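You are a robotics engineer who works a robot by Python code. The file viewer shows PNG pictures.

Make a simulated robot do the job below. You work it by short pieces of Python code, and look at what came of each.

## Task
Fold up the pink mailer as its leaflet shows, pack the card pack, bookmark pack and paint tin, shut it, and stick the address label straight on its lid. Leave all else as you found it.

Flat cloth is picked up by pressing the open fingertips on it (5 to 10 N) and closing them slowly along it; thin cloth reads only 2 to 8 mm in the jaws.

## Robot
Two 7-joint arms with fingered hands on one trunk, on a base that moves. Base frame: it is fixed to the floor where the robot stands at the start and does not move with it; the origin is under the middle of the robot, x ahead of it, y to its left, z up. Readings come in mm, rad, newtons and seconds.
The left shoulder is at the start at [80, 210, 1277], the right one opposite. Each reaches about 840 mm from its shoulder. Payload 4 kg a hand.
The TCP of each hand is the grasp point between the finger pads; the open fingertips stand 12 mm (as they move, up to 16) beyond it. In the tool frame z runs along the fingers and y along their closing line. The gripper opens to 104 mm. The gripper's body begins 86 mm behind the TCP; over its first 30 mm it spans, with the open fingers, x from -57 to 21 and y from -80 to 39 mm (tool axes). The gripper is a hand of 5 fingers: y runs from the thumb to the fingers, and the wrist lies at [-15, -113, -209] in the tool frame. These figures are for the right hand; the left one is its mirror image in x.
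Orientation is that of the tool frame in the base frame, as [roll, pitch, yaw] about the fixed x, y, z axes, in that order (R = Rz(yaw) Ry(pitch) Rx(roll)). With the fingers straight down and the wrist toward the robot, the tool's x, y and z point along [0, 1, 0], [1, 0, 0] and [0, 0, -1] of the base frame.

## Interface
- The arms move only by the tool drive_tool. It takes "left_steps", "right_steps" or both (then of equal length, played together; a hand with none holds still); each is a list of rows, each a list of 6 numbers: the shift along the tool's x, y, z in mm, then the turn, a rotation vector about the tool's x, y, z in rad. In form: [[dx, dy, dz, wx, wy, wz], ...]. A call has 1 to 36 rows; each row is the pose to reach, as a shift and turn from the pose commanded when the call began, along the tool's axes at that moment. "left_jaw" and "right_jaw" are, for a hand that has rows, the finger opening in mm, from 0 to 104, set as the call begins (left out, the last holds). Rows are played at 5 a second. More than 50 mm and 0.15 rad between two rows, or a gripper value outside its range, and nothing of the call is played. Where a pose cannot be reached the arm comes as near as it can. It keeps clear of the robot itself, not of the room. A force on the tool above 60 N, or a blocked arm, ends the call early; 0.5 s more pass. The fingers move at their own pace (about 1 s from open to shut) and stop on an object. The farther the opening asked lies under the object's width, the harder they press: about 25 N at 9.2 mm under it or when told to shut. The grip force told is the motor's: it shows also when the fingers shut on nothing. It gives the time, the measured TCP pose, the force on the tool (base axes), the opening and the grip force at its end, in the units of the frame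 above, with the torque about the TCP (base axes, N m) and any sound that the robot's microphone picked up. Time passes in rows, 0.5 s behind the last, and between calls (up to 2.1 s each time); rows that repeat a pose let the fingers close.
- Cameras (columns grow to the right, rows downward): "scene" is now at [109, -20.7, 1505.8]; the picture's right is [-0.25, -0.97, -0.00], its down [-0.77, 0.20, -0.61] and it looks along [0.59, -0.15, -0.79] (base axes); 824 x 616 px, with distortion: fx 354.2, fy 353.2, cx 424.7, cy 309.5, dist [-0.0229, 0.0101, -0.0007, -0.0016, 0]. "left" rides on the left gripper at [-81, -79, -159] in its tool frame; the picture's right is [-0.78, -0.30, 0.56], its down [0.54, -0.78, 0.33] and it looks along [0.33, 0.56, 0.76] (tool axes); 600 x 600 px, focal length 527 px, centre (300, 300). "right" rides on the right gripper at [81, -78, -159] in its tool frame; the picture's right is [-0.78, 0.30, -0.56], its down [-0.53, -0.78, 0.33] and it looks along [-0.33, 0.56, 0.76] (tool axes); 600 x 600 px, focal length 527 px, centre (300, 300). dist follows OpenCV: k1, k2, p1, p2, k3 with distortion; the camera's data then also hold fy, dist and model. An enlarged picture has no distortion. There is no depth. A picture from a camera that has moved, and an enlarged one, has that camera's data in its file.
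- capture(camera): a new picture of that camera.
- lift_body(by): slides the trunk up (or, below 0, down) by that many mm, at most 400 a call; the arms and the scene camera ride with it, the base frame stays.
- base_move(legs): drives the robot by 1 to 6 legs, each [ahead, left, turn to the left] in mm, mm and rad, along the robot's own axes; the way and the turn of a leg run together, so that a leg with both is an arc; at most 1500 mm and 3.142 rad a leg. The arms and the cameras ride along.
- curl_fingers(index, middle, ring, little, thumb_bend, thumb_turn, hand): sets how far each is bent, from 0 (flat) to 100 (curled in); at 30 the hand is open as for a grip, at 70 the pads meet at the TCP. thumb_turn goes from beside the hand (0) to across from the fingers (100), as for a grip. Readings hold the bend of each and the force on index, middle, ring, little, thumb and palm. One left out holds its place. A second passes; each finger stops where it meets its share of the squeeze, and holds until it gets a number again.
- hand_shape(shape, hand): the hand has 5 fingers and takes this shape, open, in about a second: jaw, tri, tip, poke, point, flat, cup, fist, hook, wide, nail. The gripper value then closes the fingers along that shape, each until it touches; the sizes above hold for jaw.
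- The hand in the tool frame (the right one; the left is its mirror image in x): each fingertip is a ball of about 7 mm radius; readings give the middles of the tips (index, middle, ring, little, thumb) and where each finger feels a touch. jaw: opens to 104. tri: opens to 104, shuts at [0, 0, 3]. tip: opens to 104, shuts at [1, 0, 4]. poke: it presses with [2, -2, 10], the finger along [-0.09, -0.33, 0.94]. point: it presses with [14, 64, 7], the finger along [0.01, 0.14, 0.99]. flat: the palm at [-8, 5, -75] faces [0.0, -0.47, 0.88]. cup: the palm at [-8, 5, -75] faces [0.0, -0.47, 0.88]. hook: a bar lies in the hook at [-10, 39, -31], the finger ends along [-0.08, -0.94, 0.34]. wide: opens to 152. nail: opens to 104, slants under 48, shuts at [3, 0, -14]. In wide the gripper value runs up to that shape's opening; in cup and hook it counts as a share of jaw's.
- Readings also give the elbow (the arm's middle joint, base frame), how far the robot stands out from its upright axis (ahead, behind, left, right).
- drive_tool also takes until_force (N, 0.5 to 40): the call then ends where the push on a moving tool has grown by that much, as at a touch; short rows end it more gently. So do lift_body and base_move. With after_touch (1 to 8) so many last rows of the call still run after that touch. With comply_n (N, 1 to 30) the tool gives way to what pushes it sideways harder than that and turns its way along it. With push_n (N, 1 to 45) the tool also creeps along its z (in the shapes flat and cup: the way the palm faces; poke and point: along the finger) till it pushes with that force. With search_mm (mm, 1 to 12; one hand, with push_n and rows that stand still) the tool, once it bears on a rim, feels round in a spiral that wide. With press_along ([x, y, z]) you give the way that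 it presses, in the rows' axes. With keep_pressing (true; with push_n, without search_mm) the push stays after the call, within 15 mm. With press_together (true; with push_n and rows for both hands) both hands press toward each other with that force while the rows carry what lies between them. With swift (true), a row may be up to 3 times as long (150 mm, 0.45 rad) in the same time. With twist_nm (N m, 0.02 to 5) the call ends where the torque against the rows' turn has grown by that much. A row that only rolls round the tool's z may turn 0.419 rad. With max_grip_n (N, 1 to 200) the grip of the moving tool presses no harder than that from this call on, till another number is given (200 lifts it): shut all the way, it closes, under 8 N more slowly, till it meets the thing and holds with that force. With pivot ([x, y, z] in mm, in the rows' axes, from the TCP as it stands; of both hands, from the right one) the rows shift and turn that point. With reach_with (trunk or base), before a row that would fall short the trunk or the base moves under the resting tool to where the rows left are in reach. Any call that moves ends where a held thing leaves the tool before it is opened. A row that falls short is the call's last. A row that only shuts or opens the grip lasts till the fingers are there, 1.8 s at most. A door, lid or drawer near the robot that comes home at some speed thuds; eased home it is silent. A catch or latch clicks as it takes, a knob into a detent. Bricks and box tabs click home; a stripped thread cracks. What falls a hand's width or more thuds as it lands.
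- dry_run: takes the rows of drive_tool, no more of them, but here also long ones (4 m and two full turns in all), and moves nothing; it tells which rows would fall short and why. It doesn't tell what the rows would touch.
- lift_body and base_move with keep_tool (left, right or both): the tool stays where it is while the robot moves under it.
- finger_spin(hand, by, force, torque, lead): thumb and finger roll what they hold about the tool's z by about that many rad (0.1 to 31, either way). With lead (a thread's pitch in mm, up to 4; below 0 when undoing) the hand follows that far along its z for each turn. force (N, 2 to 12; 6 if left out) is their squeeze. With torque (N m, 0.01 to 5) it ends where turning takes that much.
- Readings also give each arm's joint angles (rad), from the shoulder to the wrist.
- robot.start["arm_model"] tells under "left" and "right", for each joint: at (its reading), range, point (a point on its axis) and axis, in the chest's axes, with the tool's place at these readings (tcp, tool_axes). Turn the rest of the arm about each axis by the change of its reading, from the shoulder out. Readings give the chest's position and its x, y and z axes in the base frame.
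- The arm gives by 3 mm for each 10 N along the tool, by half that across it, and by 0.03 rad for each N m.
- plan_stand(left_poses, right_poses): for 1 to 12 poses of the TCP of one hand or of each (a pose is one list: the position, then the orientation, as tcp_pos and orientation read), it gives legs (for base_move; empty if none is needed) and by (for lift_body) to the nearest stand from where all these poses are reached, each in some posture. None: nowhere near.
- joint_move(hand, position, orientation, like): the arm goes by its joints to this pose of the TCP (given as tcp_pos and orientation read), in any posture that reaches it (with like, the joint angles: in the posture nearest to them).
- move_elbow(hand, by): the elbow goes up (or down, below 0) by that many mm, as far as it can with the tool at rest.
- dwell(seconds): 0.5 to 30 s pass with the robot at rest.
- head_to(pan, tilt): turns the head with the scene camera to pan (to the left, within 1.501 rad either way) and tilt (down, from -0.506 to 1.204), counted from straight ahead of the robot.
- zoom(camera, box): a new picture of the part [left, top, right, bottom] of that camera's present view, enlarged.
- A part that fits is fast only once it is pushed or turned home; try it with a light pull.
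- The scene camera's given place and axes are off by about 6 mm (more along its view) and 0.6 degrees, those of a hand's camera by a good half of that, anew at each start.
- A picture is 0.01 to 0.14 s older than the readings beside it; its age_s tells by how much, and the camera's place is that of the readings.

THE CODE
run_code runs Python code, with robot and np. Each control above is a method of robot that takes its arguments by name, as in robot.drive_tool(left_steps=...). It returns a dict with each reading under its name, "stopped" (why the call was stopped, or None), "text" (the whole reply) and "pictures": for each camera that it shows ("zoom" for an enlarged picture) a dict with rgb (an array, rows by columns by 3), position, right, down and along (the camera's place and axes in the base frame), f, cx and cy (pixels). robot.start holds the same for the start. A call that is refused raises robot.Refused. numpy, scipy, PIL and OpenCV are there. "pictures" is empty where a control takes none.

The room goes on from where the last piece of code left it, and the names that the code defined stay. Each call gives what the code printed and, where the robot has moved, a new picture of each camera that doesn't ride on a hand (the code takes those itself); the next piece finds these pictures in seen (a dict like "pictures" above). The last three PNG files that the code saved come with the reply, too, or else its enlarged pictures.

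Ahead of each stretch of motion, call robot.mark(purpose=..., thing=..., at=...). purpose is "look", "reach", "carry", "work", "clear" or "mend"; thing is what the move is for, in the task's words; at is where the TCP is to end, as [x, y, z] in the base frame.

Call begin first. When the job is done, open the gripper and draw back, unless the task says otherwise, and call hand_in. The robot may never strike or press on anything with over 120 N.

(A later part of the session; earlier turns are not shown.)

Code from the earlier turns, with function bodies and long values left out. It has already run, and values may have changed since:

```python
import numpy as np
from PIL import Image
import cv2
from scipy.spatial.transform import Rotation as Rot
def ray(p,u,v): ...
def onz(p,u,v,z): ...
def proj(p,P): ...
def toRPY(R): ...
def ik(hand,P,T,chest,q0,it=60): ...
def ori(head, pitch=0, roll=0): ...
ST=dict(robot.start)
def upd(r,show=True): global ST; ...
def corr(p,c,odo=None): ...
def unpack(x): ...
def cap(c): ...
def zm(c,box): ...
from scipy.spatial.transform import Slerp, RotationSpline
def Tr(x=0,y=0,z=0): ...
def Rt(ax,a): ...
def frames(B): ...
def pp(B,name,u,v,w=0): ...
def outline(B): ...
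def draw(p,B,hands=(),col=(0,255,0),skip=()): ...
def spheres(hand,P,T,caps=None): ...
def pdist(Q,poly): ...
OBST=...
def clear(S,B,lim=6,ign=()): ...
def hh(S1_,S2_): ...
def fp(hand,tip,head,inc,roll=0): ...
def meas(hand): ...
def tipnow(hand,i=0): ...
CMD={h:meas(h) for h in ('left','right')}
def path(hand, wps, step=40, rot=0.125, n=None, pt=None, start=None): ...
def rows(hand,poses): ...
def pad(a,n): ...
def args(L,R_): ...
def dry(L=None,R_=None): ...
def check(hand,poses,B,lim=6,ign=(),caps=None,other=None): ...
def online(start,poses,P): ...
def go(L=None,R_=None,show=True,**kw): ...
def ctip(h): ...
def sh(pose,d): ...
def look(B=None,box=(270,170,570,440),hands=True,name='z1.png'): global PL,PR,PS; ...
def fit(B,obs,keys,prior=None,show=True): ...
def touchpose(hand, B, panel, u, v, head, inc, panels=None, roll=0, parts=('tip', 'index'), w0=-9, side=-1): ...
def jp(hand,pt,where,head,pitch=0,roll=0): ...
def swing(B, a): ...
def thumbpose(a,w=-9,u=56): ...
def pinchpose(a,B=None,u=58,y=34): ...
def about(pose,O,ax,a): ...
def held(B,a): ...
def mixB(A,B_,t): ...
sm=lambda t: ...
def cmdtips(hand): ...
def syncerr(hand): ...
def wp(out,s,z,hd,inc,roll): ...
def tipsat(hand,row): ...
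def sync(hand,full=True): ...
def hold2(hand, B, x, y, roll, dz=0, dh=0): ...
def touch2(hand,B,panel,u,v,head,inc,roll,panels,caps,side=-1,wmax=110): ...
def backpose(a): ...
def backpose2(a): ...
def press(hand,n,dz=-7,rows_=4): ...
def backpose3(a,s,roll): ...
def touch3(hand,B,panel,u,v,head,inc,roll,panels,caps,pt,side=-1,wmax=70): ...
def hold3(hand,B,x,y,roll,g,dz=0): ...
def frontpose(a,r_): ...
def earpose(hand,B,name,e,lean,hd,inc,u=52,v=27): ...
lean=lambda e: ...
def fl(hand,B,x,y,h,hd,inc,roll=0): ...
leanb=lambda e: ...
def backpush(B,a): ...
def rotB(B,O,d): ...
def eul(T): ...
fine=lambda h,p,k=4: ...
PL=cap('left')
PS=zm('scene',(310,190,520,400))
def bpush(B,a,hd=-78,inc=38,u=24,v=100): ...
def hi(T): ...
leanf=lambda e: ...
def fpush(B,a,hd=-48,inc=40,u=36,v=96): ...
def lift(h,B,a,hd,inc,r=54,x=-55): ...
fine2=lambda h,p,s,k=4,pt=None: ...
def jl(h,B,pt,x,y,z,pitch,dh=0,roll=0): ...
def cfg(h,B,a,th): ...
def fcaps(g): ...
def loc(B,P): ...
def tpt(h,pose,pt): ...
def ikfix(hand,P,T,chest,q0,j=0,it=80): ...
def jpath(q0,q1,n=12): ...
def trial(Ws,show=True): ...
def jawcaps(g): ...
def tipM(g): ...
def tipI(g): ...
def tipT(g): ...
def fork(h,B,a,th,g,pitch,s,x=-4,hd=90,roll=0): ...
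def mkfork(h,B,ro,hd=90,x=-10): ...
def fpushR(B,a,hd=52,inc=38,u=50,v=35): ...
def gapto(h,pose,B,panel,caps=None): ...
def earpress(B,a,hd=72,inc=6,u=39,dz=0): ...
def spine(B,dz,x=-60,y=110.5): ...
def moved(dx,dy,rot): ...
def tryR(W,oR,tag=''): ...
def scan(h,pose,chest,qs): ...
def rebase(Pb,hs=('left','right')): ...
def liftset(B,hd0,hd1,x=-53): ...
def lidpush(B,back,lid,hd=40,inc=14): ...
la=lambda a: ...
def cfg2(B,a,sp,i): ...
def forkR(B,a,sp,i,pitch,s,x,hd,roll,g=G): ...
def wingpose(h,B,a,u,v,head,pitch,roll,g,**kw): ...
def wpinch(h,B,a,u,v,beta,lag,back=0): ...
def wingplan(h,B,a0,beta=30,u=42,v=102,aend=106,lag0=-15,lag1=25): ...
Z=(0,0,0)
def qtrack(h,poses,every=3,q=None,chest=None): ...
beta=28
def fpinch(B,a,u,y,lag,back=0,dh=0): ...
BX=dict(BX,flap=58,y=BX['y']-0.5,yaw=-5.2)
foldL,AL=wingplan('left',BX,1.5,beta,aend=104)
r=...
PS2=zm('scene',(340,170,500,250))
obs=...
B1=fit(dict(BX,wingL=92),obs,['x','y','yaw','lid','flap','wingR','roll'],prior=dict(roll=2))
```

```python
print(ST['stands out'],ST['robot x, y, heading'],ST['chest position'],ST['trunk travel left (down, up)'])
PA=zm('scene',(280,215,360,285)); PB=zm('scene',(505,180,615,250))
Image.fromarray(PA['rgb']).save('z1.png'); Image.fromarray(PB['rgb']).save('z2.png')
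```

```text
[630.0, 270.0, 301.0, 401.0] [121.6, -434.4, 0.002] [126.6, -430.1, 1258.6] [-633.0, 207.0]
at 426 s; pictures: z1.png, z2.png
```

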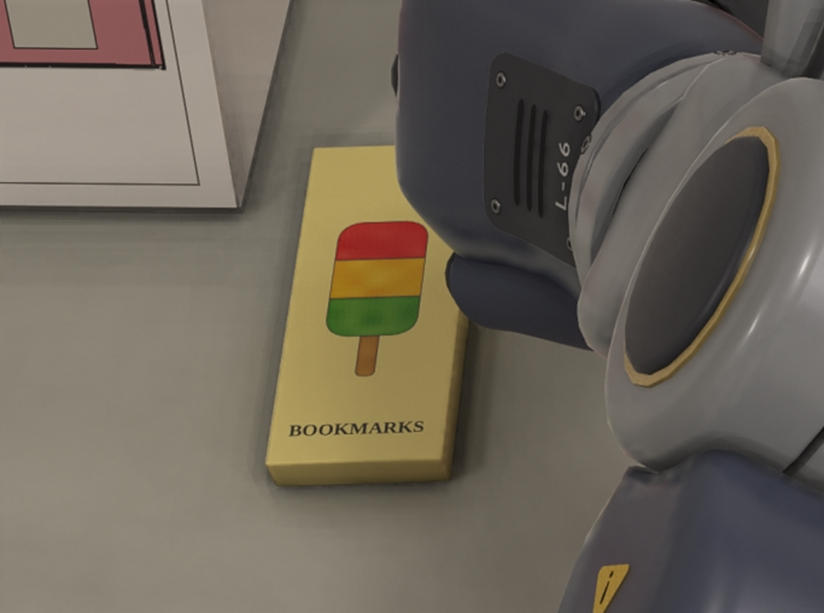

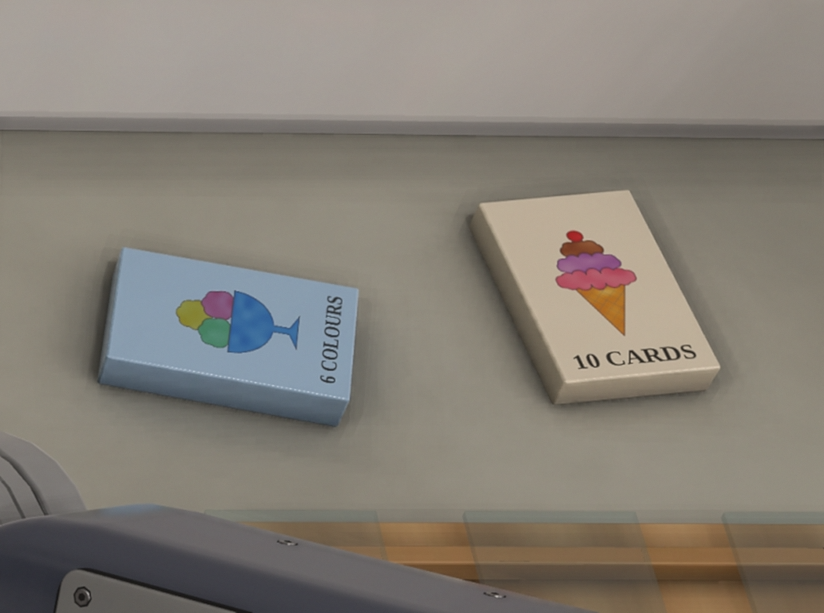

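```python
def height(p,top,bot):
    b=onz(p,*bot,781); zs=np.arange(783,810,0.25); e=[np.linalg.norm(onz(p,*top,z)[:2]-b[:2]) for z in zs]; return zs[int(np.argmin(e))],round(min(e),1)
print('bm',height(PA,(267,465),(276,485)),height(PA,(442,461),(450,480)))
print('tin',height(PB,(106,357),(99,383)),height(PB,(348,400),(337,426)))
print('card',height(PB,(565,381),(555,404)),height(PB,(720,368),(707,391)))
def rect(p,pts,z):
    Q=np.array([onz(p,*q,z) for q in pts])[:,:2]; c=Q.mean(0); a=(Q[1]-Q[0]+Q[2]-Q[3])/2; b=(Q[3]-Q[0]+Q[2]-Q[1])/2
    print(np.round(Q).tolist(),'c',np.round(c,1),'len %.1f %.1f'%(np.linalg.norm(a),np.linalg.norm(b)),'dir %.1f %.1f'%(np.degrees(np.arctan2(a[1],a[0])),np.degrees(np.arctan2(b[1],b[0])))); return c
print([np.round(onz(PA,*q,793)) for q in ((267,465),(442,461),(314,148))])
rect(PB,[(106,357),(125,248),(359,289),(348,400)],798)
rect(PB,[(565,381),(479,204),(629,190),(720,368)],795)
print('wall',onz(PB,400,133,781),'leaflet corner',onz(PA,240,207,781))
```

```text
bm (np.float64(790.0), np.float64(0.1)) (np.float64(789.75), np.float64(0.1))
tin (np.float64(793.75), np.float64(0.6)) (np.float64(794.0), np.float64(0.3))
card (np.float64(792.0), np.float64(0.8)) (np.float64(792.25), np.float64(0.4))
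[array([ 737., -154.,  793.]), array([ 739., -201.,  793.]), array([ 852., -147.,  793.])]
[[890.0, -686.0], [943.0, -700.0], [924.0, -781.0], [871.0, -767.0]] c [ 906.8 -733.3] len 54.9 83.4 dir -14.3 -103.3
[[883.0, -846.0], [970.0, -834.0], [979.0, -891.0], [890.0, -903.0]] c [ 930.7 -868.5] len 88.5 57.0 dir 7.9 -82.5
wall [1023.6 -819.6  781. ] leaflet corner [ 839.5 -124.6  781. ]
at 426 s; pictures: none, as the robot has not moved
```

```python
BX=dict(BX,x=673,y=-401.5,yaw=-6.3,lid=-4,flap=57,wingL=52,wingR=52,outL=88)
IT={'bm':dict(c=(798,-173),a=3.5,L=114,W=47,H=9),'tin':dict(c=(911,-735.5),a=76,L=84,W=54,H=13),'card':dict(c=(934,-870),a=7.7,L=89,W=57,H=11)}
def gpose(h,c,head,off,roll=3,pitch=0,z=792):
    sg=1 if h=='left' else -1; T=ori(head,pitch,sg*roll); ex=ori(head)[:,0]*(-sg)
    return np.array([c[0],c[1],z])+ex*off,T
def ppose(h,B,x,y,dhead,off,roll=3,pitch=0,z=796.5):
    return gpose(h,pp(B,'floor',x,y,0)[:2],B['yaw']+dhead,off,roll,pitch,z)
gB=gpose('left',IT['bm']['c'],IT['bm']['a']-90,18); gT=gpose('right',IT['tin']['c'],IT['tin']['a']-90,10); gC=gpose('right',IT['card']['c'],IT['card']['a'],5)
pB=ppose('left',BX,4,58,-90,18,pitch=2); pT=ppose('right',BX,-2,-58,90,10,pitch=2); pC=ppose('right',BX,-2,2,0,5)
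for n,h,p,g in (('gB','left',gB,72),('gT','right',gT,78),('gC','right',gC,104),('pB','left',pB,55),('pT','right',pT,62),('pC','right',pC,97)):
    print(n,np.round(p[0]),{k:v for k,v in clear(spheres(h,*p,jawcaps(g)),BX,14).items() if k[1] not in('floor','table','eFL','eFR','eBL','eBR','outL','outR')})
ch=np.array(ST['chest position'])+[103,-96,-70]
qL=[0.0,0.5,-0.12,1.06,0.75,-1.3,-1.65]; qR=[0.5,0.6,-1.0,1.2,0.6,-1.2,0.3]
for n,h,p,q in (('gB','left',gB,qL),('gT','right',gT,qR),('gC','right',gC,qR),('pB','left',pB,qL),('pT','right',pT,qR),('pC','right',pC,qR)):
    print(n,end=' '); qtrack(h,[p]*2,5,q,ch)
```

```text
gB [ 780. -174.  792.] {('palm', 'leafL'): 11.4, ('wrist', 'leafL'): 2.8}
gT [ 913. -726.  792.] {}
gC [ 933. -865.  792.] {('fing', 'wallz'): 7.6, ('tip', 'wallz'): 11.0, ('lit', 'wallz'): 11.6}
pB [ 665. -342.  796.] {('thumb', 'spL'): 4.1, ('ttip', 'inL'): 4.6, ('thumb', 'inL'): 2.5}
pT [ 655. -458.  796.] {('thumb', 'spR'): 0.9, ('ttip', 'inR'): 1.3, ('thumb', 'inR'): -0.7}
pC [ 672. -394.  796.] {('ttip', 'front'): 8.2, ('thumb', 'front'): 12.3, ('tip', 'back'): 13.1, ('fing', 'back'): 9.9}
gB 0 [ 0.5  1.  -0.1  0.6  0.7 -1.7 -2. ] e 0 0.00 m 0.29 elbow [ 508. -194. 1001.] wrist [ 777.  -61. 1002.]
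1 [ 0.6  1.  -0.2  0.6  0.8 -1.7 -1.9] e 0 0.00 m 0.30 elbow [ 505. -187. 1002.] wrist [ 777.  -61. 1002.]
gT 0 [ 0.3  0.9 -0.9  0.8  0.2 -1.   0.7] e 0 0.00 m 0.81 elbow [ 525. -818.  999.] wrist [ 802. -702. 1002.]
1 [ 0.3  0.9 -0.9  0.8  0.2 -1.   0.7] e 0 0.00 m 0.81 elbow [ 525. -817.  999.] wrist [ 802. -702. 1002.]
gC 0 [ 0.5  1.  -0.8  0.5  0.8 -0.8 -0.3] e 0 0.00 m 0.51 elbow [ 522. -867. 1026.] wrist [ 821. -884. 1002.]
1 [ 0.5  1.  -0.8  0.5  0.8 -0.8 -0.3] e 0 0.00 m 0.51 elbow [ 522. -866. 1025.] wrist [ 821. -884. 1002.]
pB 0 [ 0.4  0.4 -0.2  1.4  0.7 -1.9 -1.6] e 0 0.00 m 0.11 elbow [ 401. -273.  906.] wrist [ 681. -237. 1010.]
1 [ 0.5  0.4 -0.4  1.4  0.8 -1.9 -1.6] e 0 0.00 m 0.14 elbow [ 399. -257.  908.] wrist [ 681. -237. 1010.]
pT 0 [ 0.3  0.7 -1.2  1.5  0.9 -1.1 -0.6] e 0 0.00 m 0.86 elbow [ 482. -809.  956.] wrist [ 647. -564. 1010.]
1 [ 0.3  0.7 -1.2  1.5  0.9 -1.1 -0.6] e 0 0.00 m 0.86 elbow [ 482. -809.  956.] wrist [ 647. -564. 1010.]
pC 0 [-0.4  0.8 -1.   1.2 -0.  -1.6  1.4] e 0 0.00 m 0.41 elbow [ 499. -678.  965.] wrist [ 559. -386. 1006.]
1 [-0.4  0.8 -1.   1.2 -0.  -1.6  1.4] e 0 0.00 m 0.41 elbow [ 497. -677.  963.] wrist [ 559. -386. 1006.]
at 426 s; pictures: none, as the robot has not moved
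```

```python
dB=np.array([136,-96,0.])
hL=sh(gB,-dB+[10,-8,116]); hRt=sh(gT,-dB+[-15,-25,95])
c=CMD['left']; cr=CMD['right']
w1=(c[0]-c[1][:,2]*45+np.array([0,14,0]),c[1])
sl=Slerp([0,1],Rot.from_matrix([w1[1],hL[1]]))
m1=(np.array([692,-235,985.]),ori(40,-12,-22))
m2=(np.array([700,-150,950.]),ori(-15,-4,0))
LL=[c,c]+path('left',[w1,m1,m2,hL],step=35,rot=0.14,pt=Z)
u1=(meas('right')[0]+[-6,0,92],cr[1])
u2=(np.array([655,-545,900.]),ori(60,-2,-8))
u3=(np.array([700,-640,895.]),ori(20,0,-3))
RR=[cr]*3+path('right',[u1,u2,u3,hRt],step=30,rot=0.11,pt=Z)
print(len(LL),len(RR)); n=max(len(RR),len(LL)); RR=pad(RR,n); LL=pad(LL,n)
check('right',RR[4:],BX,lim=25,caps=jawcaps(78),other=[p+(jawcaps(70),) for p in LL[4:]],ign=[(a,b) for a in('tip','ttip','fing','lit','thumb') for b in ('floor','table','eFR','eBR','outR')])
check('left',LL[4:],BX,lim=25,caps=jawcaps(70))
dry(LL,RR); qtrack('left',LL,4); qtrack('right',RR,4)
mv=[sh(hL,dB*t) for t in np.linspace(0,1,8)]; check('left',mv,BX,lim=30,caps=jawcaps(70))
mv=[sh(hRt,dB*t) for t in np.linspace(0,1,8)]; check('right',mv,BX,lim=30,caps=jawcaps(78))
```

```text
26 23
right 22 rows; near: {('ttip', 'spR'): (17.2, 0), ('ttip', 'inR'): (16.7, 0), ('lit', 'wingR'): (-5.2, 6), ('palm', 'wingR'): (11.5, 5), ('tip', 'wingR'): (-1.4, 7), ('fing', 'wingR'): (-9.8, 7), ('cam', 'flap'): (20.0, 18)} ('other hand', (89, 'fing', 'ttip', 1))
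left 22 rows; near: {} 
every row is in reach
left fingertips at the last pose, as now bent (base frame): [[647.0, -92.0, 904.0], [665.0, -91.0, 907.0], [681.0, -93.0, 911.0], [695.0, -87.0, 923.0], [651.0, -77.0, 905.0]]
right fingertips at the last pose, as now bent (base frame): [[805.0, -665.0, 879.0], [803.0, -680.0, 880.0], [800.0, -695.0, 884.0], [798.0, -710.0, 899.0], [714.0, -646.0, 880.0]]
0 [-0.7  0.4  0.3  1.5 -0.8 -1.2  2. ] e 0 0.00 m 0.84 elbow [ 275. -282.  974.] wrist [ 540. -370. 1086.]
4 [-0.7  0.3  0.5  1.8 -0.7 -1.2  1.6] e 0 0.00 m 0.78 elbow [ 254. -272.  967.] wrist [ 506. -319. 1124.]
8 [-0.6  0.4  0.5  1.8 -0.5 -1.3  0.8] e 0 0.00 m 0.75 elbow [ 277. -276.  973.] wrist [ 521. -268. 1148.]
12 [-0.3  0.4  0.5  1.7 -0.  -1.3 -0.1] e 0 0.00 m 0.71 elbow [ 309. -260.  980.] wrist [ 541. -172. 1150.]
16 [ 0.   0.6  0.4  1.5  0.2 -1.5 -0.7] e 0 0.00 m 0.51 elbow [ 356. -226. 1000.] wrist [ 582.  -96. 1150.]
20 [ 0.4  0.7  0.2  1.2  0.6 -1.7 -1.2] e 0 0.00 m 0.33 elbow [ 373. -160. 1017.] wrist [ 612.  -20. 1135.]
24 [ 0.7  0.9 -0.4  0.9  1.  -1.8 -1.6] e 0 0.00 m 0.25 elbow [ 367.  -72. 1053.] wrist [ 644.   23. 1121.]
25 [ 0.8  0.9 -0.6  0.8  1.1 -1.8 -1.7] e 0 0.00 m 0.25 elbow [ 365.  -52. 1068.] wrist [ 651.   27. 1118.]
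0 [ 0.4  1.  -1.7  1.   1.6 -0.6 -1.1] e 0 0.00 m 0.90 elbow [ 423. -758. 1091.] wrist [ 619. -551.  993.]
4 [ 0.5  0.9 -1.4  1.2  1.3 -0.9 -1. ] e 0 0.00 m 1.12 elbow [ 404. -765. 1074.] wrist [ 617. -552. 1066.]
8 [ 0.7  0.8 -1.3  1.4  1.1 -1.  -0.7] e 0 0.00 m 0.98 elbow [ 364. -794. 1057.] wrist [ 594. -605. 1102.]
12 [ 0.9  0.8 -1.3  1.5  0.9 -1.1 -0.4] e 0 0.00 m 0.92 elbow [ 317. -806. 1036.] wrist [ 575. -669. 1105.]
16 [ 0.8  0.7 -1.2  1.5  0.7 -1.1 -0.1] e 0 0.00 m 0.90 elbow [ 323. -797. 1033.] wrist [ 592. -684. 1105.]
20 [ 0.6  0.8 -1.1  1.3  0.3 -1.2  0.4] e 0 0.00 m 0.85 elbow [ 356. -774. 1038.] wrist [ 624. -653. 1100.]
24 [ 0.5  0.8 -1.   1.2  0.2 -1.2  0.7] e 0 0.00 m 0.81 elbow [ 383. -757. 1048.] wrist [ 651. -631. 1097.]
25 [ 0.5  0.8 -1.   1.2  0.2 -1.2  0.7] e 0 0.00 m 0.81 elbow [ 383. -757. 1048.] wrist [ 651. -631. 1097.]
left 8 rows; near: {('palm', 'leafL'): (4.2, 7), ('wrist', 'leafL'): (-7.2, 7)} 
right 8 rows; near: {('cam', 'flap'): (20.0, 0)}
at 426 s; pictures: scene
```

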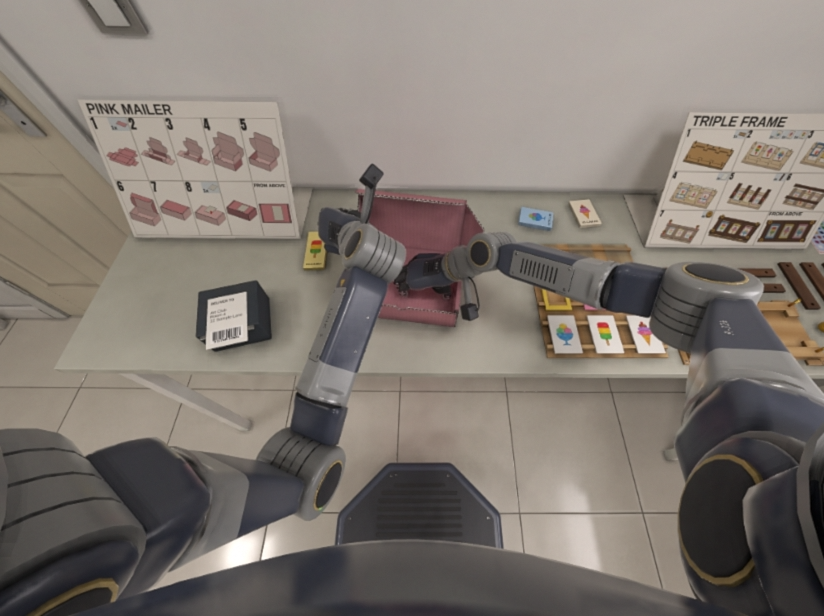

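```python
PSf=cap('scene'); o,d=ray(PSf,277,102); print('leaflet top',o+d*(-124.6-o[1])/d[1])
o,d=ray(PSf,298,238); print('leaflet bottom',o+d*(-124.6-o[1])/d[1])
hL=sh(gB,-dB+[-5,-8,116]); hRt=sh(gT,-dB+[-15,-38,95])
LL=[c,c]+path('left',[w1,m1,m2,hL],step=35,rot=0.14,pt=Z)
u1=(meas('right')[0]+[-18,0,92],cr[1])
u2=(np.array([618,-540,900.]),ori(66,-2,-8))
u3=(np.array([660,-650,895.]),ori(25,0,-3))
RR=[cr]*3+path('right',[u1,u2,u3,hRt],step=30,rot=0.11,pt=Z)
print(len(LL),len(RR)); n=max(len(RR),len(LL)); RR=pad(RR,n); LL=pad(LL,n)
check('right',RR[4:],BX,lim=25,caps=jawcaps(78),other=[p+(jawcaps(70),) for p in LL[4:]],ign=[(a,b) for a in('tip','ttip','fing','lit','thumb') for b in ('floor','table','eFR','eBR','outR')])
dry(LL,RR)
```

```text
leaflet top [ 989.7 -124.6 1043.4]
leaflet bottom [ 829.9 -124.6  794. ]
26 23
right 22 rows; near: {('ttip', 'spR'): (16.8, 0), ('ttip', 'inR'): (16.3, 0), ('lit', 'wingR'): (14.3, 6), ('tip', 'wingR'): (22.9, 7), ('fing', 'wingR'): (17.7, 7)} ('other hand', (89, 'fing', 'ttip', 1))
every row is in reach
left fingertips at the last pose, as now bent (base frame): [[632.0, -92.0, 904.0], [650.0, -91.0, 907.0], [666.0, -93.0, 911.0], [680.0, -87.0, 922.0], [636.0, -77.0, 905.0]]
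right fingertips at the last pose, as now bent (base frame): [[805.0, -678.0, 879.0], [803.0, -693.0, 880.0], [800.0, -708.0, 884.0], [798.0, -723.0, 899.0], [714.0, -659.0, 880.0]]
at 426 s; pictures: scene
```

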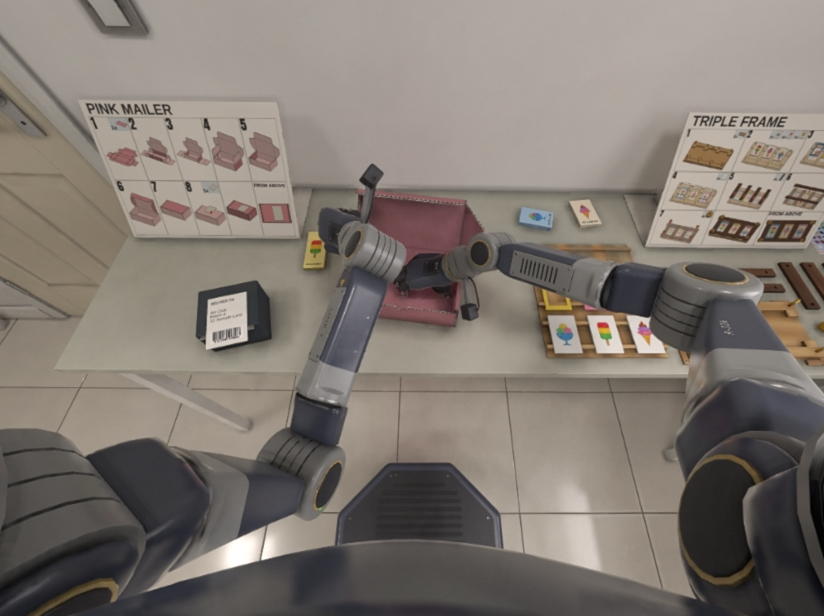

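```python
OBST['leafL']=((832,-130,781),(1015,400,850)); OBST['leafL2']=((865,-130,781),(1015,400,1050))
robot.mark(purpose='reach',thing='bookmark pack and paint tin',at=list(map(float,gB[0])))
r=go(LL,RR,left_jaw=70,right_jaw=80,max_grip_n=200)
look(BX,(300,130,540,340))
```

```text
t 434.4 stopped: None
left [639.5, -86.0, 907.8] [-3.139, -0.047, 0.063] F [0.1, 0.4, 0.0] gap 71.0 ff [0.0, 0.0, 0.0, 0.0, 0.1, 0.0]
right [762.9, -669.7, 880.2] [-3.138, 0.049, 1.326] F [0.4, -0.2, 0.2] gap 78.7 ff [0.1, 0.0, 0.1, 0.0, 0.0, 0.1]
  > left joints allow a turn about the tool's z of: [1.396, -5.061]
  > right joints allow a turn about the tool's z of: [1.396, -1.571]
  left tip [ 636.9 -128.   903.5] err 0.5 q [0.48, 0.82, 0.09, 0.95, 0.57, -1.98, -1.88]
  right tip [ 810.2 -675.3  875.6] err 7.1 q [0.66, 1.2, -1.67, 1.2, 0.65, -1.0, 1.06]
at 434 s; pictures: scene, z1.png, z2.png
```

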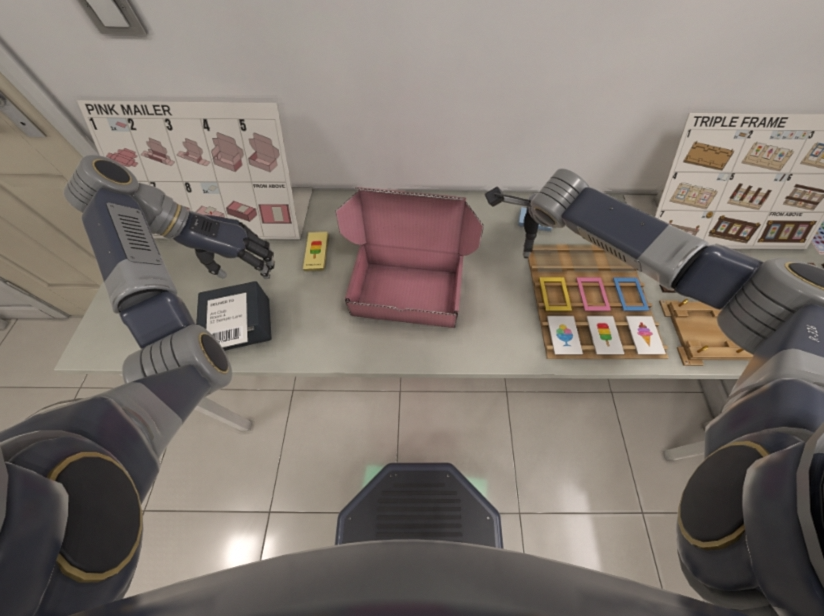

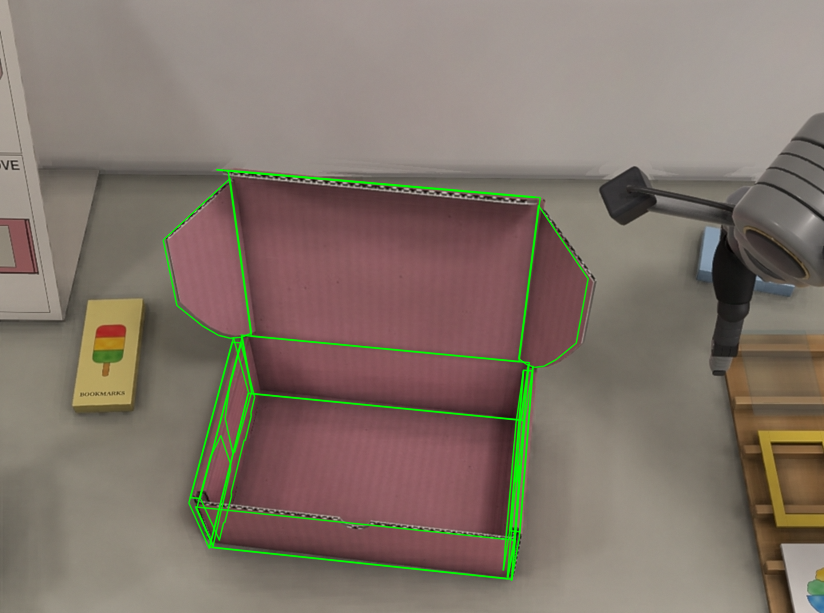

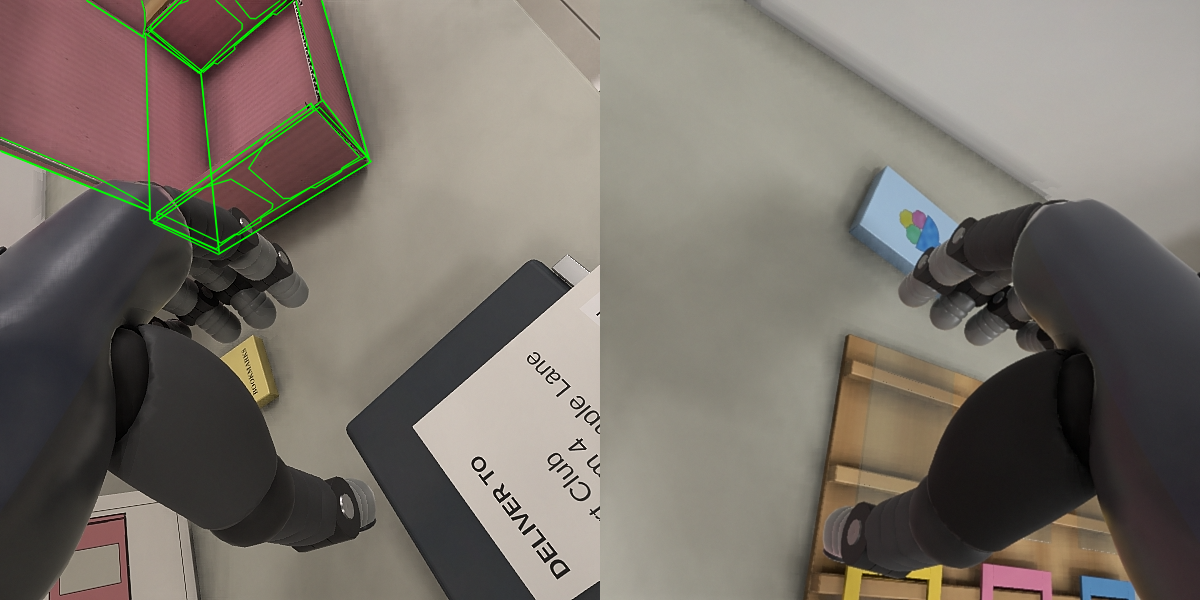

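```python
PLlab=PL; PSlab=zm('scene',(185,270,285,360))
def bmove(d,turn=0,**kw):
    p0=np.array(ST['robot x, y, heading']); th=p0[2]
    leg=[float(d[0]*np.cos(th)+d[1]*np.sin(th)),float(-d[0]*np.sin(th)+d[1]*np.cos(th)),float(turn)]
    r=upd(robot.base_move(legs=[leg],**kw)); print(r['robot x, y, heading'],r['chest position'])
    for h in ('left','right'):
        CMD[h]=meas(h); sync(h)
    return r
robot.mark(purpose='reach',thing='bookmark pack and paint tin',at=list(map(float,gB[0])))
r=bmove(dB)
PL=cap('left');PR=cap('right')
def drawit(p,img=None):
    im=(p['rgb'] if img is None else img).copy()
    for k,v in IT.items():
        a=np.radians(v['a']); e=np.array([np.cos(a),np.sin(a),0]); f=np.array([-e[1],e[0],0]); c=np.array([*v['c'],v.get('z',781)+v['H']])
        Q=np.array([c+e*s*v['L']/2+f*t*v['W']/2 for s,t in((1,1),(1,-1),(-1,-1),(-1,1))])
        if ((Q-p['position'])@p['along']).min()>30: cv2.polylines(im,[np.round(proj(p,Q)).astype(np.int32)],True,(255,0,0),1)
    return im
Image.fromarray(np.hstack([drawit(p,draw(p,BX)) for p in (PL,PR)])).save('z2.png')
PS=cap('scene'); Image.fromarray(drawit(PS,draw(PS,BX))).save('z1.png')
```

```text
t 436.5 stopped: None
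left [781.4, -186.0, 907.4] [-3.137, -0.048, 0.054] F [-0.6, -0.1, -0.6] gap 71.0 ff [0.0, 0.0, 0.0, 0.0, 0.0, 0.0]
right [898.1, -771.6, 881.7] [-3.14, 0.05, 1.32] F [0.1, 0.5, -0.3] gap 78.7 ff [0.0, 0.0, 0.1, 0.0, 0.0, 0.1]
[262.7, -527.2, -0.006] [267.2, -527.3, 1259.2]
sync left [-1.2 -0.9  0.3] 0.002
sync right [-1.   1.  -0.8] 0.001
at 436 s; pictures: scene, z2.png, z1.png
```

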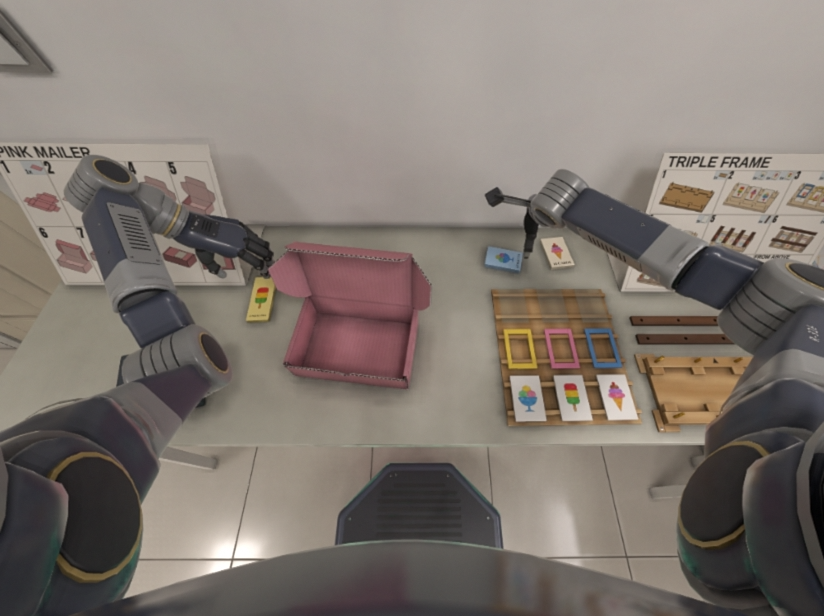

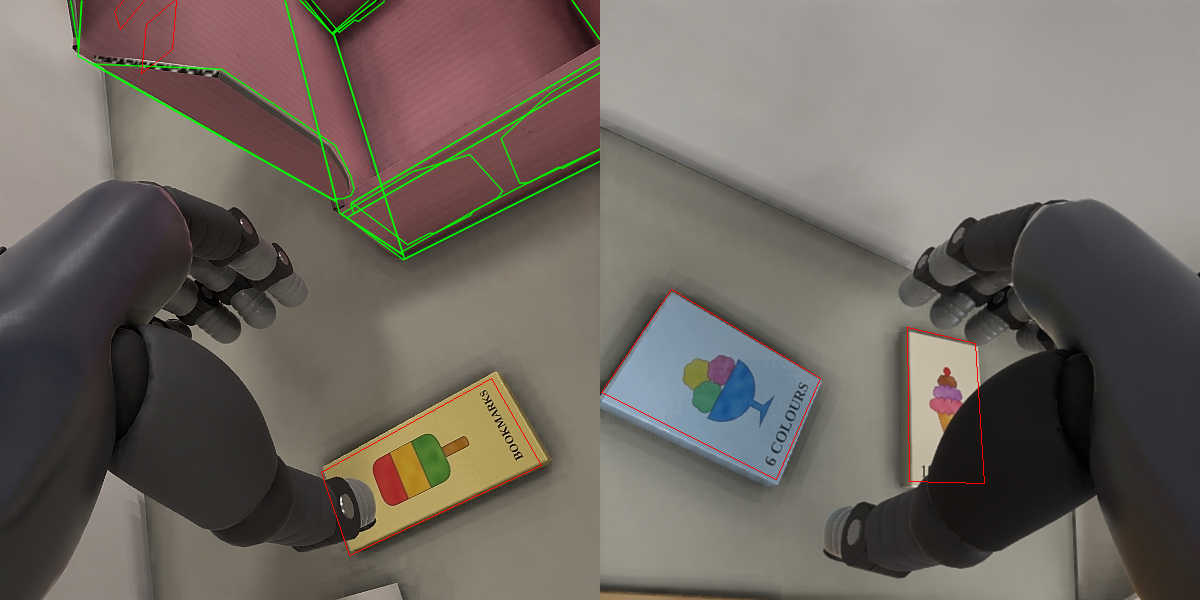

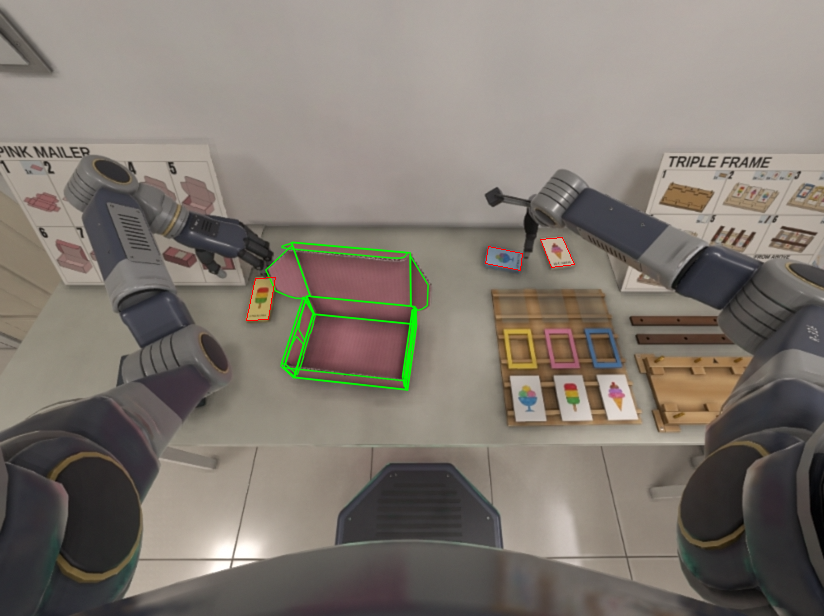

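```python
IT['bm']['c']=(797,-174)
gB=gpose('left',IT['bm']['c'],IT['bm']['a']-90,18,z=792.5); gT=gpose('right',(910.5,-735),IT['tin']['a']-90,10,z=793)
LL=path('left',[sh(gB,(0,0,30)),sh(gB,(0,0,6)),gB],step=22,pt=Z); RR=path('right',[sh(gT,(0,-2,30)),sh(gT,(0,0,6)),gT],step=22,pt=Z)
n=max(len(LL),len(RR)); LL=path('left',[sh(gB,(0,0,30)),sh(gB,(0,0,3))],n=n,pt=Z)+[gB]; RR=path('right',[sh(gT,(0,-2,30)),sh(gT,(0,0,3))],n=n,pt=Z)+[gT]
dry(LL,RR)
r=go(LL,RR,left_jaw=70,right_jaw=78)
print([np.round(tipnow(h,i),1) for h in ('left','right') for i in (0,1,2,4)])
PL=cap('left');PR=cap('right');Image.fromarray(np.hstack([drawit(p) for p in (PL,PR)])).save('z2.png')
```

```text
every row is in reach
left fingertips at the last pose, as now bent (base frame): [[776.0, -217.0, 788.0], [793.0, -216.0, 789.0], [809.0, -216.0, 794.0], [824.0, -216.0, 808.0], [777.0, -132.0, 789.0]]
right fingertips at the last pose, as now bent (base frame): [[960.0, -731.0, 788.0], [956.0, -747.0, 789.0], [952.0, -763.0, 794.0], [949.0, -778.0, 810.0], [866.0, -714.0, 790.0]]
t 438.4 stopped: None
left [779.3, -174.8, 792.1] [3.139, -0.054, 0.065] F [-0.4, 0.0, 1.4] gap 71.0 ff [1.9, 0.1, 0.0, 0.0, 0.1, 0.0]
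right [912.9, -725.9, 793.2] [-3.137, 0.053, 1.328] F [-0.4, -0.3, -0.5] gap 77.4 ff [0.0, 0.0, 0.1, 0.1, 0.0, 0.1]
  > left_touch: [[-9.7, 46.1, 12.4], -, -, -, -]
  > left joints allow a turn about the tool's z of: [0.524, -4.363]
  > right joints allow a turn about the tool's z of: [0.873, -0.524]
  left tip [ 776.8 -216.9  788. ] err 0.6 q [0.52, 0.8, 0.07, 0.59, 0.54, -1.67, -2.11]
  right tip [ 960.3 -731.4  788.6] err 0.6 q [0.43, 1.04, -1.66, 0.88, 0.54, -0.84, 1.14]
[array([ 776.8, -216.9,  788. ]), array([ 793.1, -216. ,  788.9]), array([ 809.3, -215.2,  793.6]), array([ 776.9, -132.1,  788.9]), array([ 960.3, -731.4,  788.6]), array([ 955.6, -747.2,  789.1]), array([ 951.9, -763.5,  794.6]), array([ 867.2, -715.4,  790.2])]
at 438 s; pictures: scene, z2.png
```

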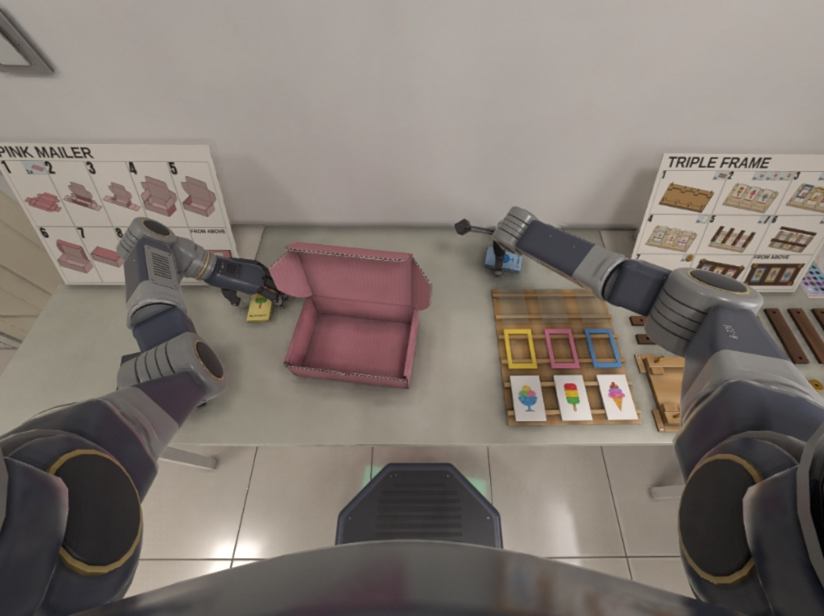

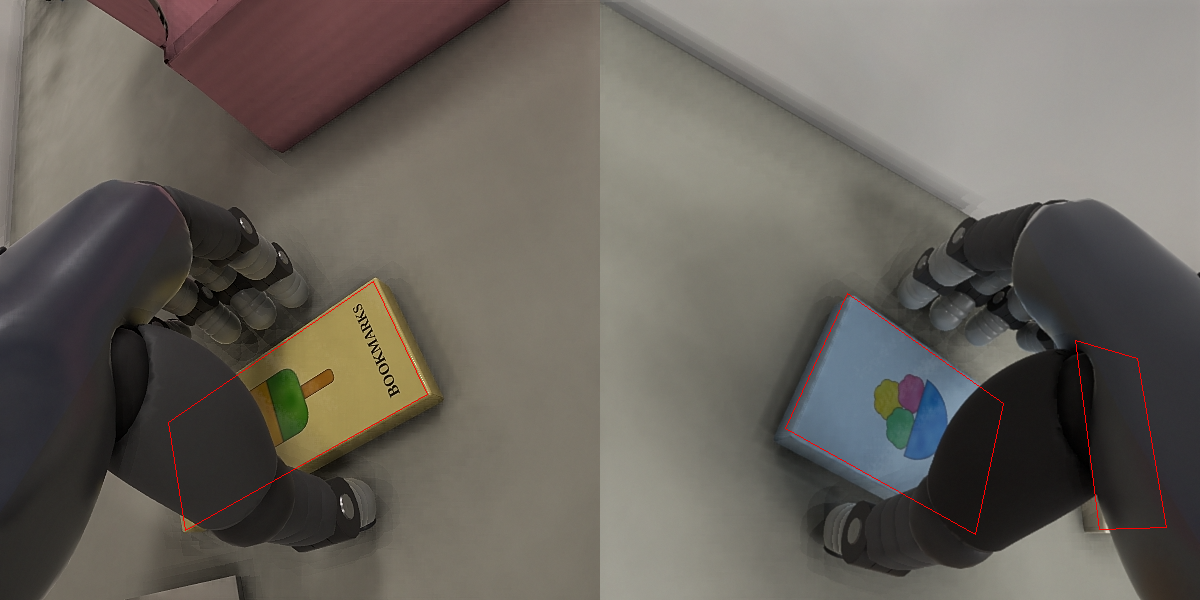

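```python
r=go([sh(gB,(0,0,-1))]*5,[sh(gT,(0,0,-1))]*5,left_jaw=0,right_jaw=0,max_grip_n=12)
print([np.round(tipnow(h,i),1) for h in ('left','right') for i in (0,1,2,4)], ST['left_grasp_force'],ST['right_grasp_force'])
PL=cap('left');PR=cap('right');Image.fromarray(np.hstack([drawit(p) for p in (PL,PR)])).save('z2.png')
```

```text
t 440.5 stopped: None
left [778.9, -177.3, 792.5] [3.136, -0.054, 0.064] F [0.2, -0.6, 5.2] gap 44.6 ff [4.9, 0.1, 0.3, 0.0, 0.3, 0.1]
right [913.1, -726.0, 793.3] [-3.139, 0.053, 1.328] F [0.2, -1.2, 2.4] gap 50.0 ff [7.5, 3.4, 1.6, 0.1, 11.0, 0.0]
  > left_mean force: [-0.03, -1.14, 4.28]
  > left_touch: [[-8.9, 29.3, 12.0], -, -, -, -]
  > right_mean force: [0.29, -0.33, 0.12]
  > right_touch: [[7.2, 28.3, 5.7], [-10.7, 26.9, 3.4], [-26.4, 26.8, 0.6], -, [-0.3, -29.1, 3.0]]
  > left joints allow a turn about the tool's z of: [0.524, -4.363]
  > right joints allow a turn about the tool's z of: [0.873, -0.524]
  left tip [ 775.2 -205.1  788.3] err 2.4 q [0.52, 0.8, 0.07, 0.58, 0.54, -1.67, -2.11]
  right tip [ 945.4 -728.7  789. ] err 1.5 q [0.43, 1.04, -1.66, 0.88, 0.54, -0.84, 1.14]
[array([ 775.2, -205.1,  788.3]), array([ 791.5, -204.4,  789.1]), array([ 807. , -201.8,  793.7]), array([ 777.5, -143.2,  789.7]), array([ 945.4, -728.7,  789. ]), array([ 941.6, -744.1,  789.5]), array([ 937.3, -759.3,  794.5]), array([ 880.3, -718.2,  790.4])] 0.0 11.7
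at 441 s; pictures: scene, z2.png
```

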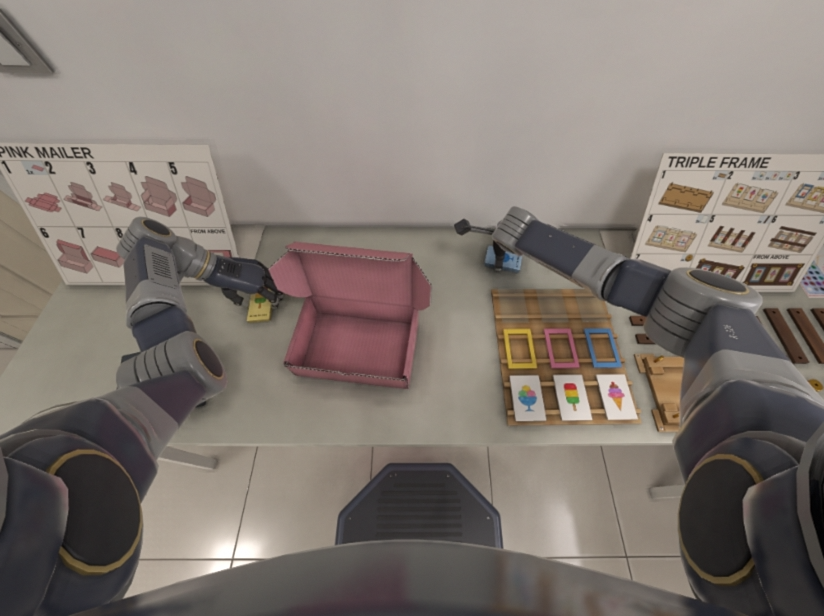

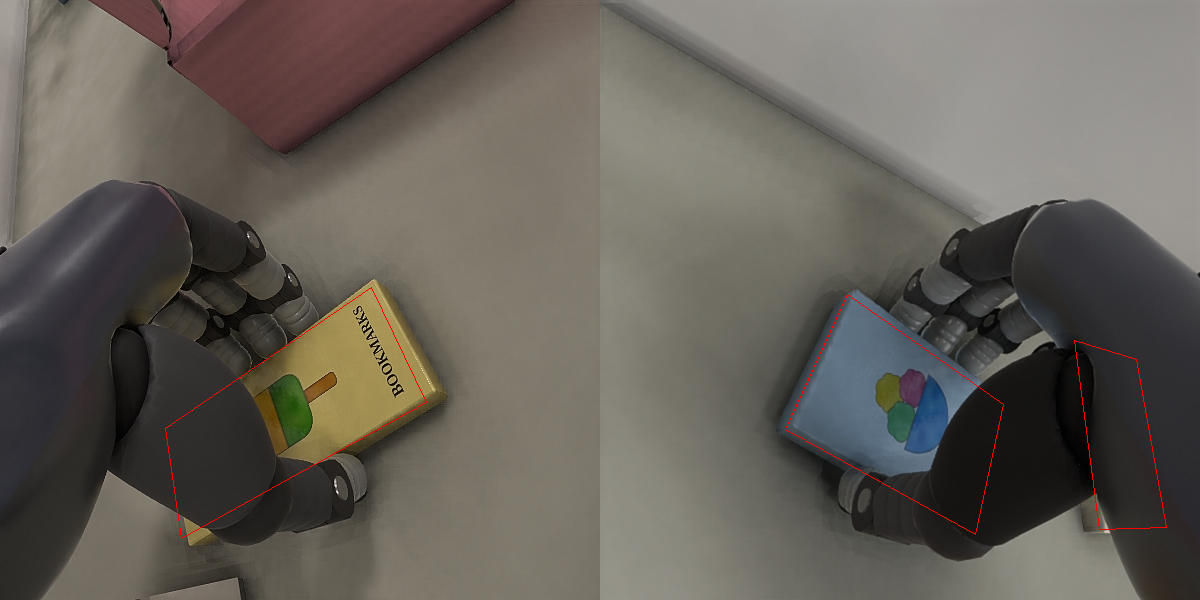

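```python
r=robot.capture(camera='left'); print(r['text'][:1500])
PL=cap('left'); Image.fromarray(drawit(PL)).save('z2.png')
```

```text
taken
at 441 s; pictures: z2.png
```

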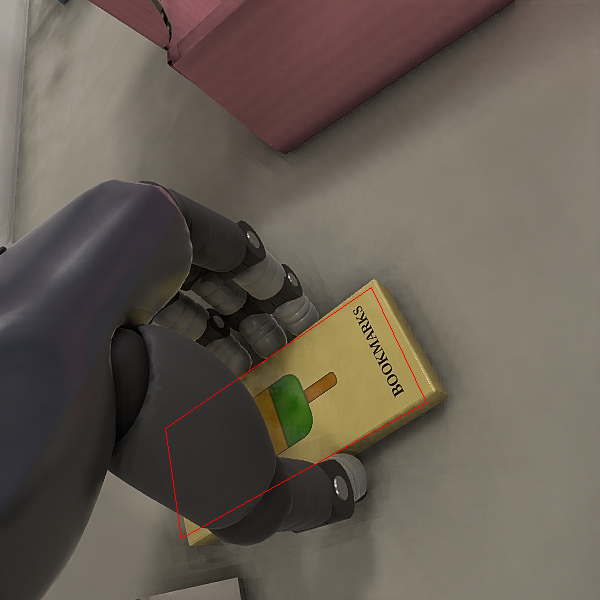

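```python
r=upd(robot.dwell(seconds=0.5)); print(ST['left_grasp_force'],ST['right_grasp_force'],[np.round(tipnow('left',i),1) for i in (0,1,2,4)])
```

```text
t 441.0 stopped: None
left [779.0, -177.2, 792.5] [3.136, -0.054, 0.064] F [0.5, -0.7, 5.0] gap 41.7 ff [6.6, 1.3, 1.2, 0.0, 6.0, 0.1]
right [913.1, -725.9, 793.3] [-3.139, 0.053, 1.328] F [0.0, -1.8, 2.6] gap 50.0 ff [7.9, 3.5, 1.6, 0.1, 11.0, 0.0]
  > left_mean force: [0.01, -1.59, 5.15]
  > left_touch: [[-7.6, 24.7, 8.1], [10.7, 20.9, 4.7], [27.0, 20.0, 2.6], -, [0.4, -27.5, 2.8]]
  > right_mean force: [-0.13, -0.92, 2.48]
  > right_touch: [[6.6, 29.1, 5.9], [-10.4, 27.2, 4.1], [-27.6, 26.9, -0.5], -, [-0.2, -29.2, 2.7]]
12.1 12.0 [array([ 775.5, -203.1,  788.3]), array([ 791.8, -203.4,  789.4]), array([ 808.1, -200.8,  793.9]), array([ 776.3, -144.3,  789. ])]
at 441 s; pictures: scene
```

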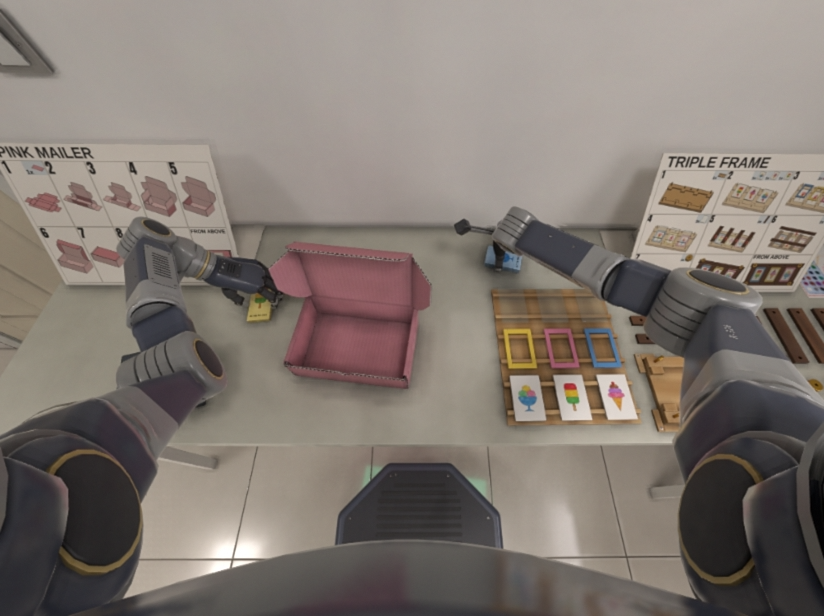

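```python
robot.mark(purpose='carry',thing='bookmark pack and paint tin',at=list(map(float,pB[0])))
r=go([sh(CMD['left'],(0,0,z)) for z in (6,16,30)],[sh(CMD['right'],(0,0,z)) for z in (6,16,30)])
PL=cap('left');PR=cap('right');Image.fromarray(np.hstack([PL['rgb'],PR['rgb']])).save('z2.png')
```

```text
t 442.1 stopped: None
left [781.1, -172.6, 819.8] [3.141, -0.053, 0.064] F [0.9, 0.6, -0.2] gap 40.0 ff [7.3, 3.4, 0.8, 0.1, 11.6, 0.0]
right [914.0, -724.5, 822.7] [-3.137, 0.053, 1.328] F [-0.7, 0.0, -0.9] gap 48.9 ff [6.5, 3.3, 1.3, 0.0, 11.1, 0.0]
  > left_touch: [[-6.7, 22.2, 4.0], [11.2, 20.6, 4.0], [26.5, 20.3, 5.1], -, [0.5, -27.4, 2.7]]
  > right_touch: [[6.0, 26.8, 3.2], [-11.8, 26.4, 3.6], [-26.6, 26.7, 1.1], -, [0.3, -28.5, 3.0]]
  > left joints allow a turn about the tool's z of: [0.698, -4.712]
  > right joints allow a turn about the tool's z of: [1.047, -0.524]
  left tip [ 777.6 -198.5  815.4] err 3.7 q [0.52, 0.8, 0.07, 0.69, 0.54, -1.75, -2.05]
  right tip [ 946.3 -727.2  818.4] err 1.5 q [0.46, 1.1, -1.67, 0.97, 0.58, -0.91, 1.13]
at 442 s; pictures: scene, z2.png
```

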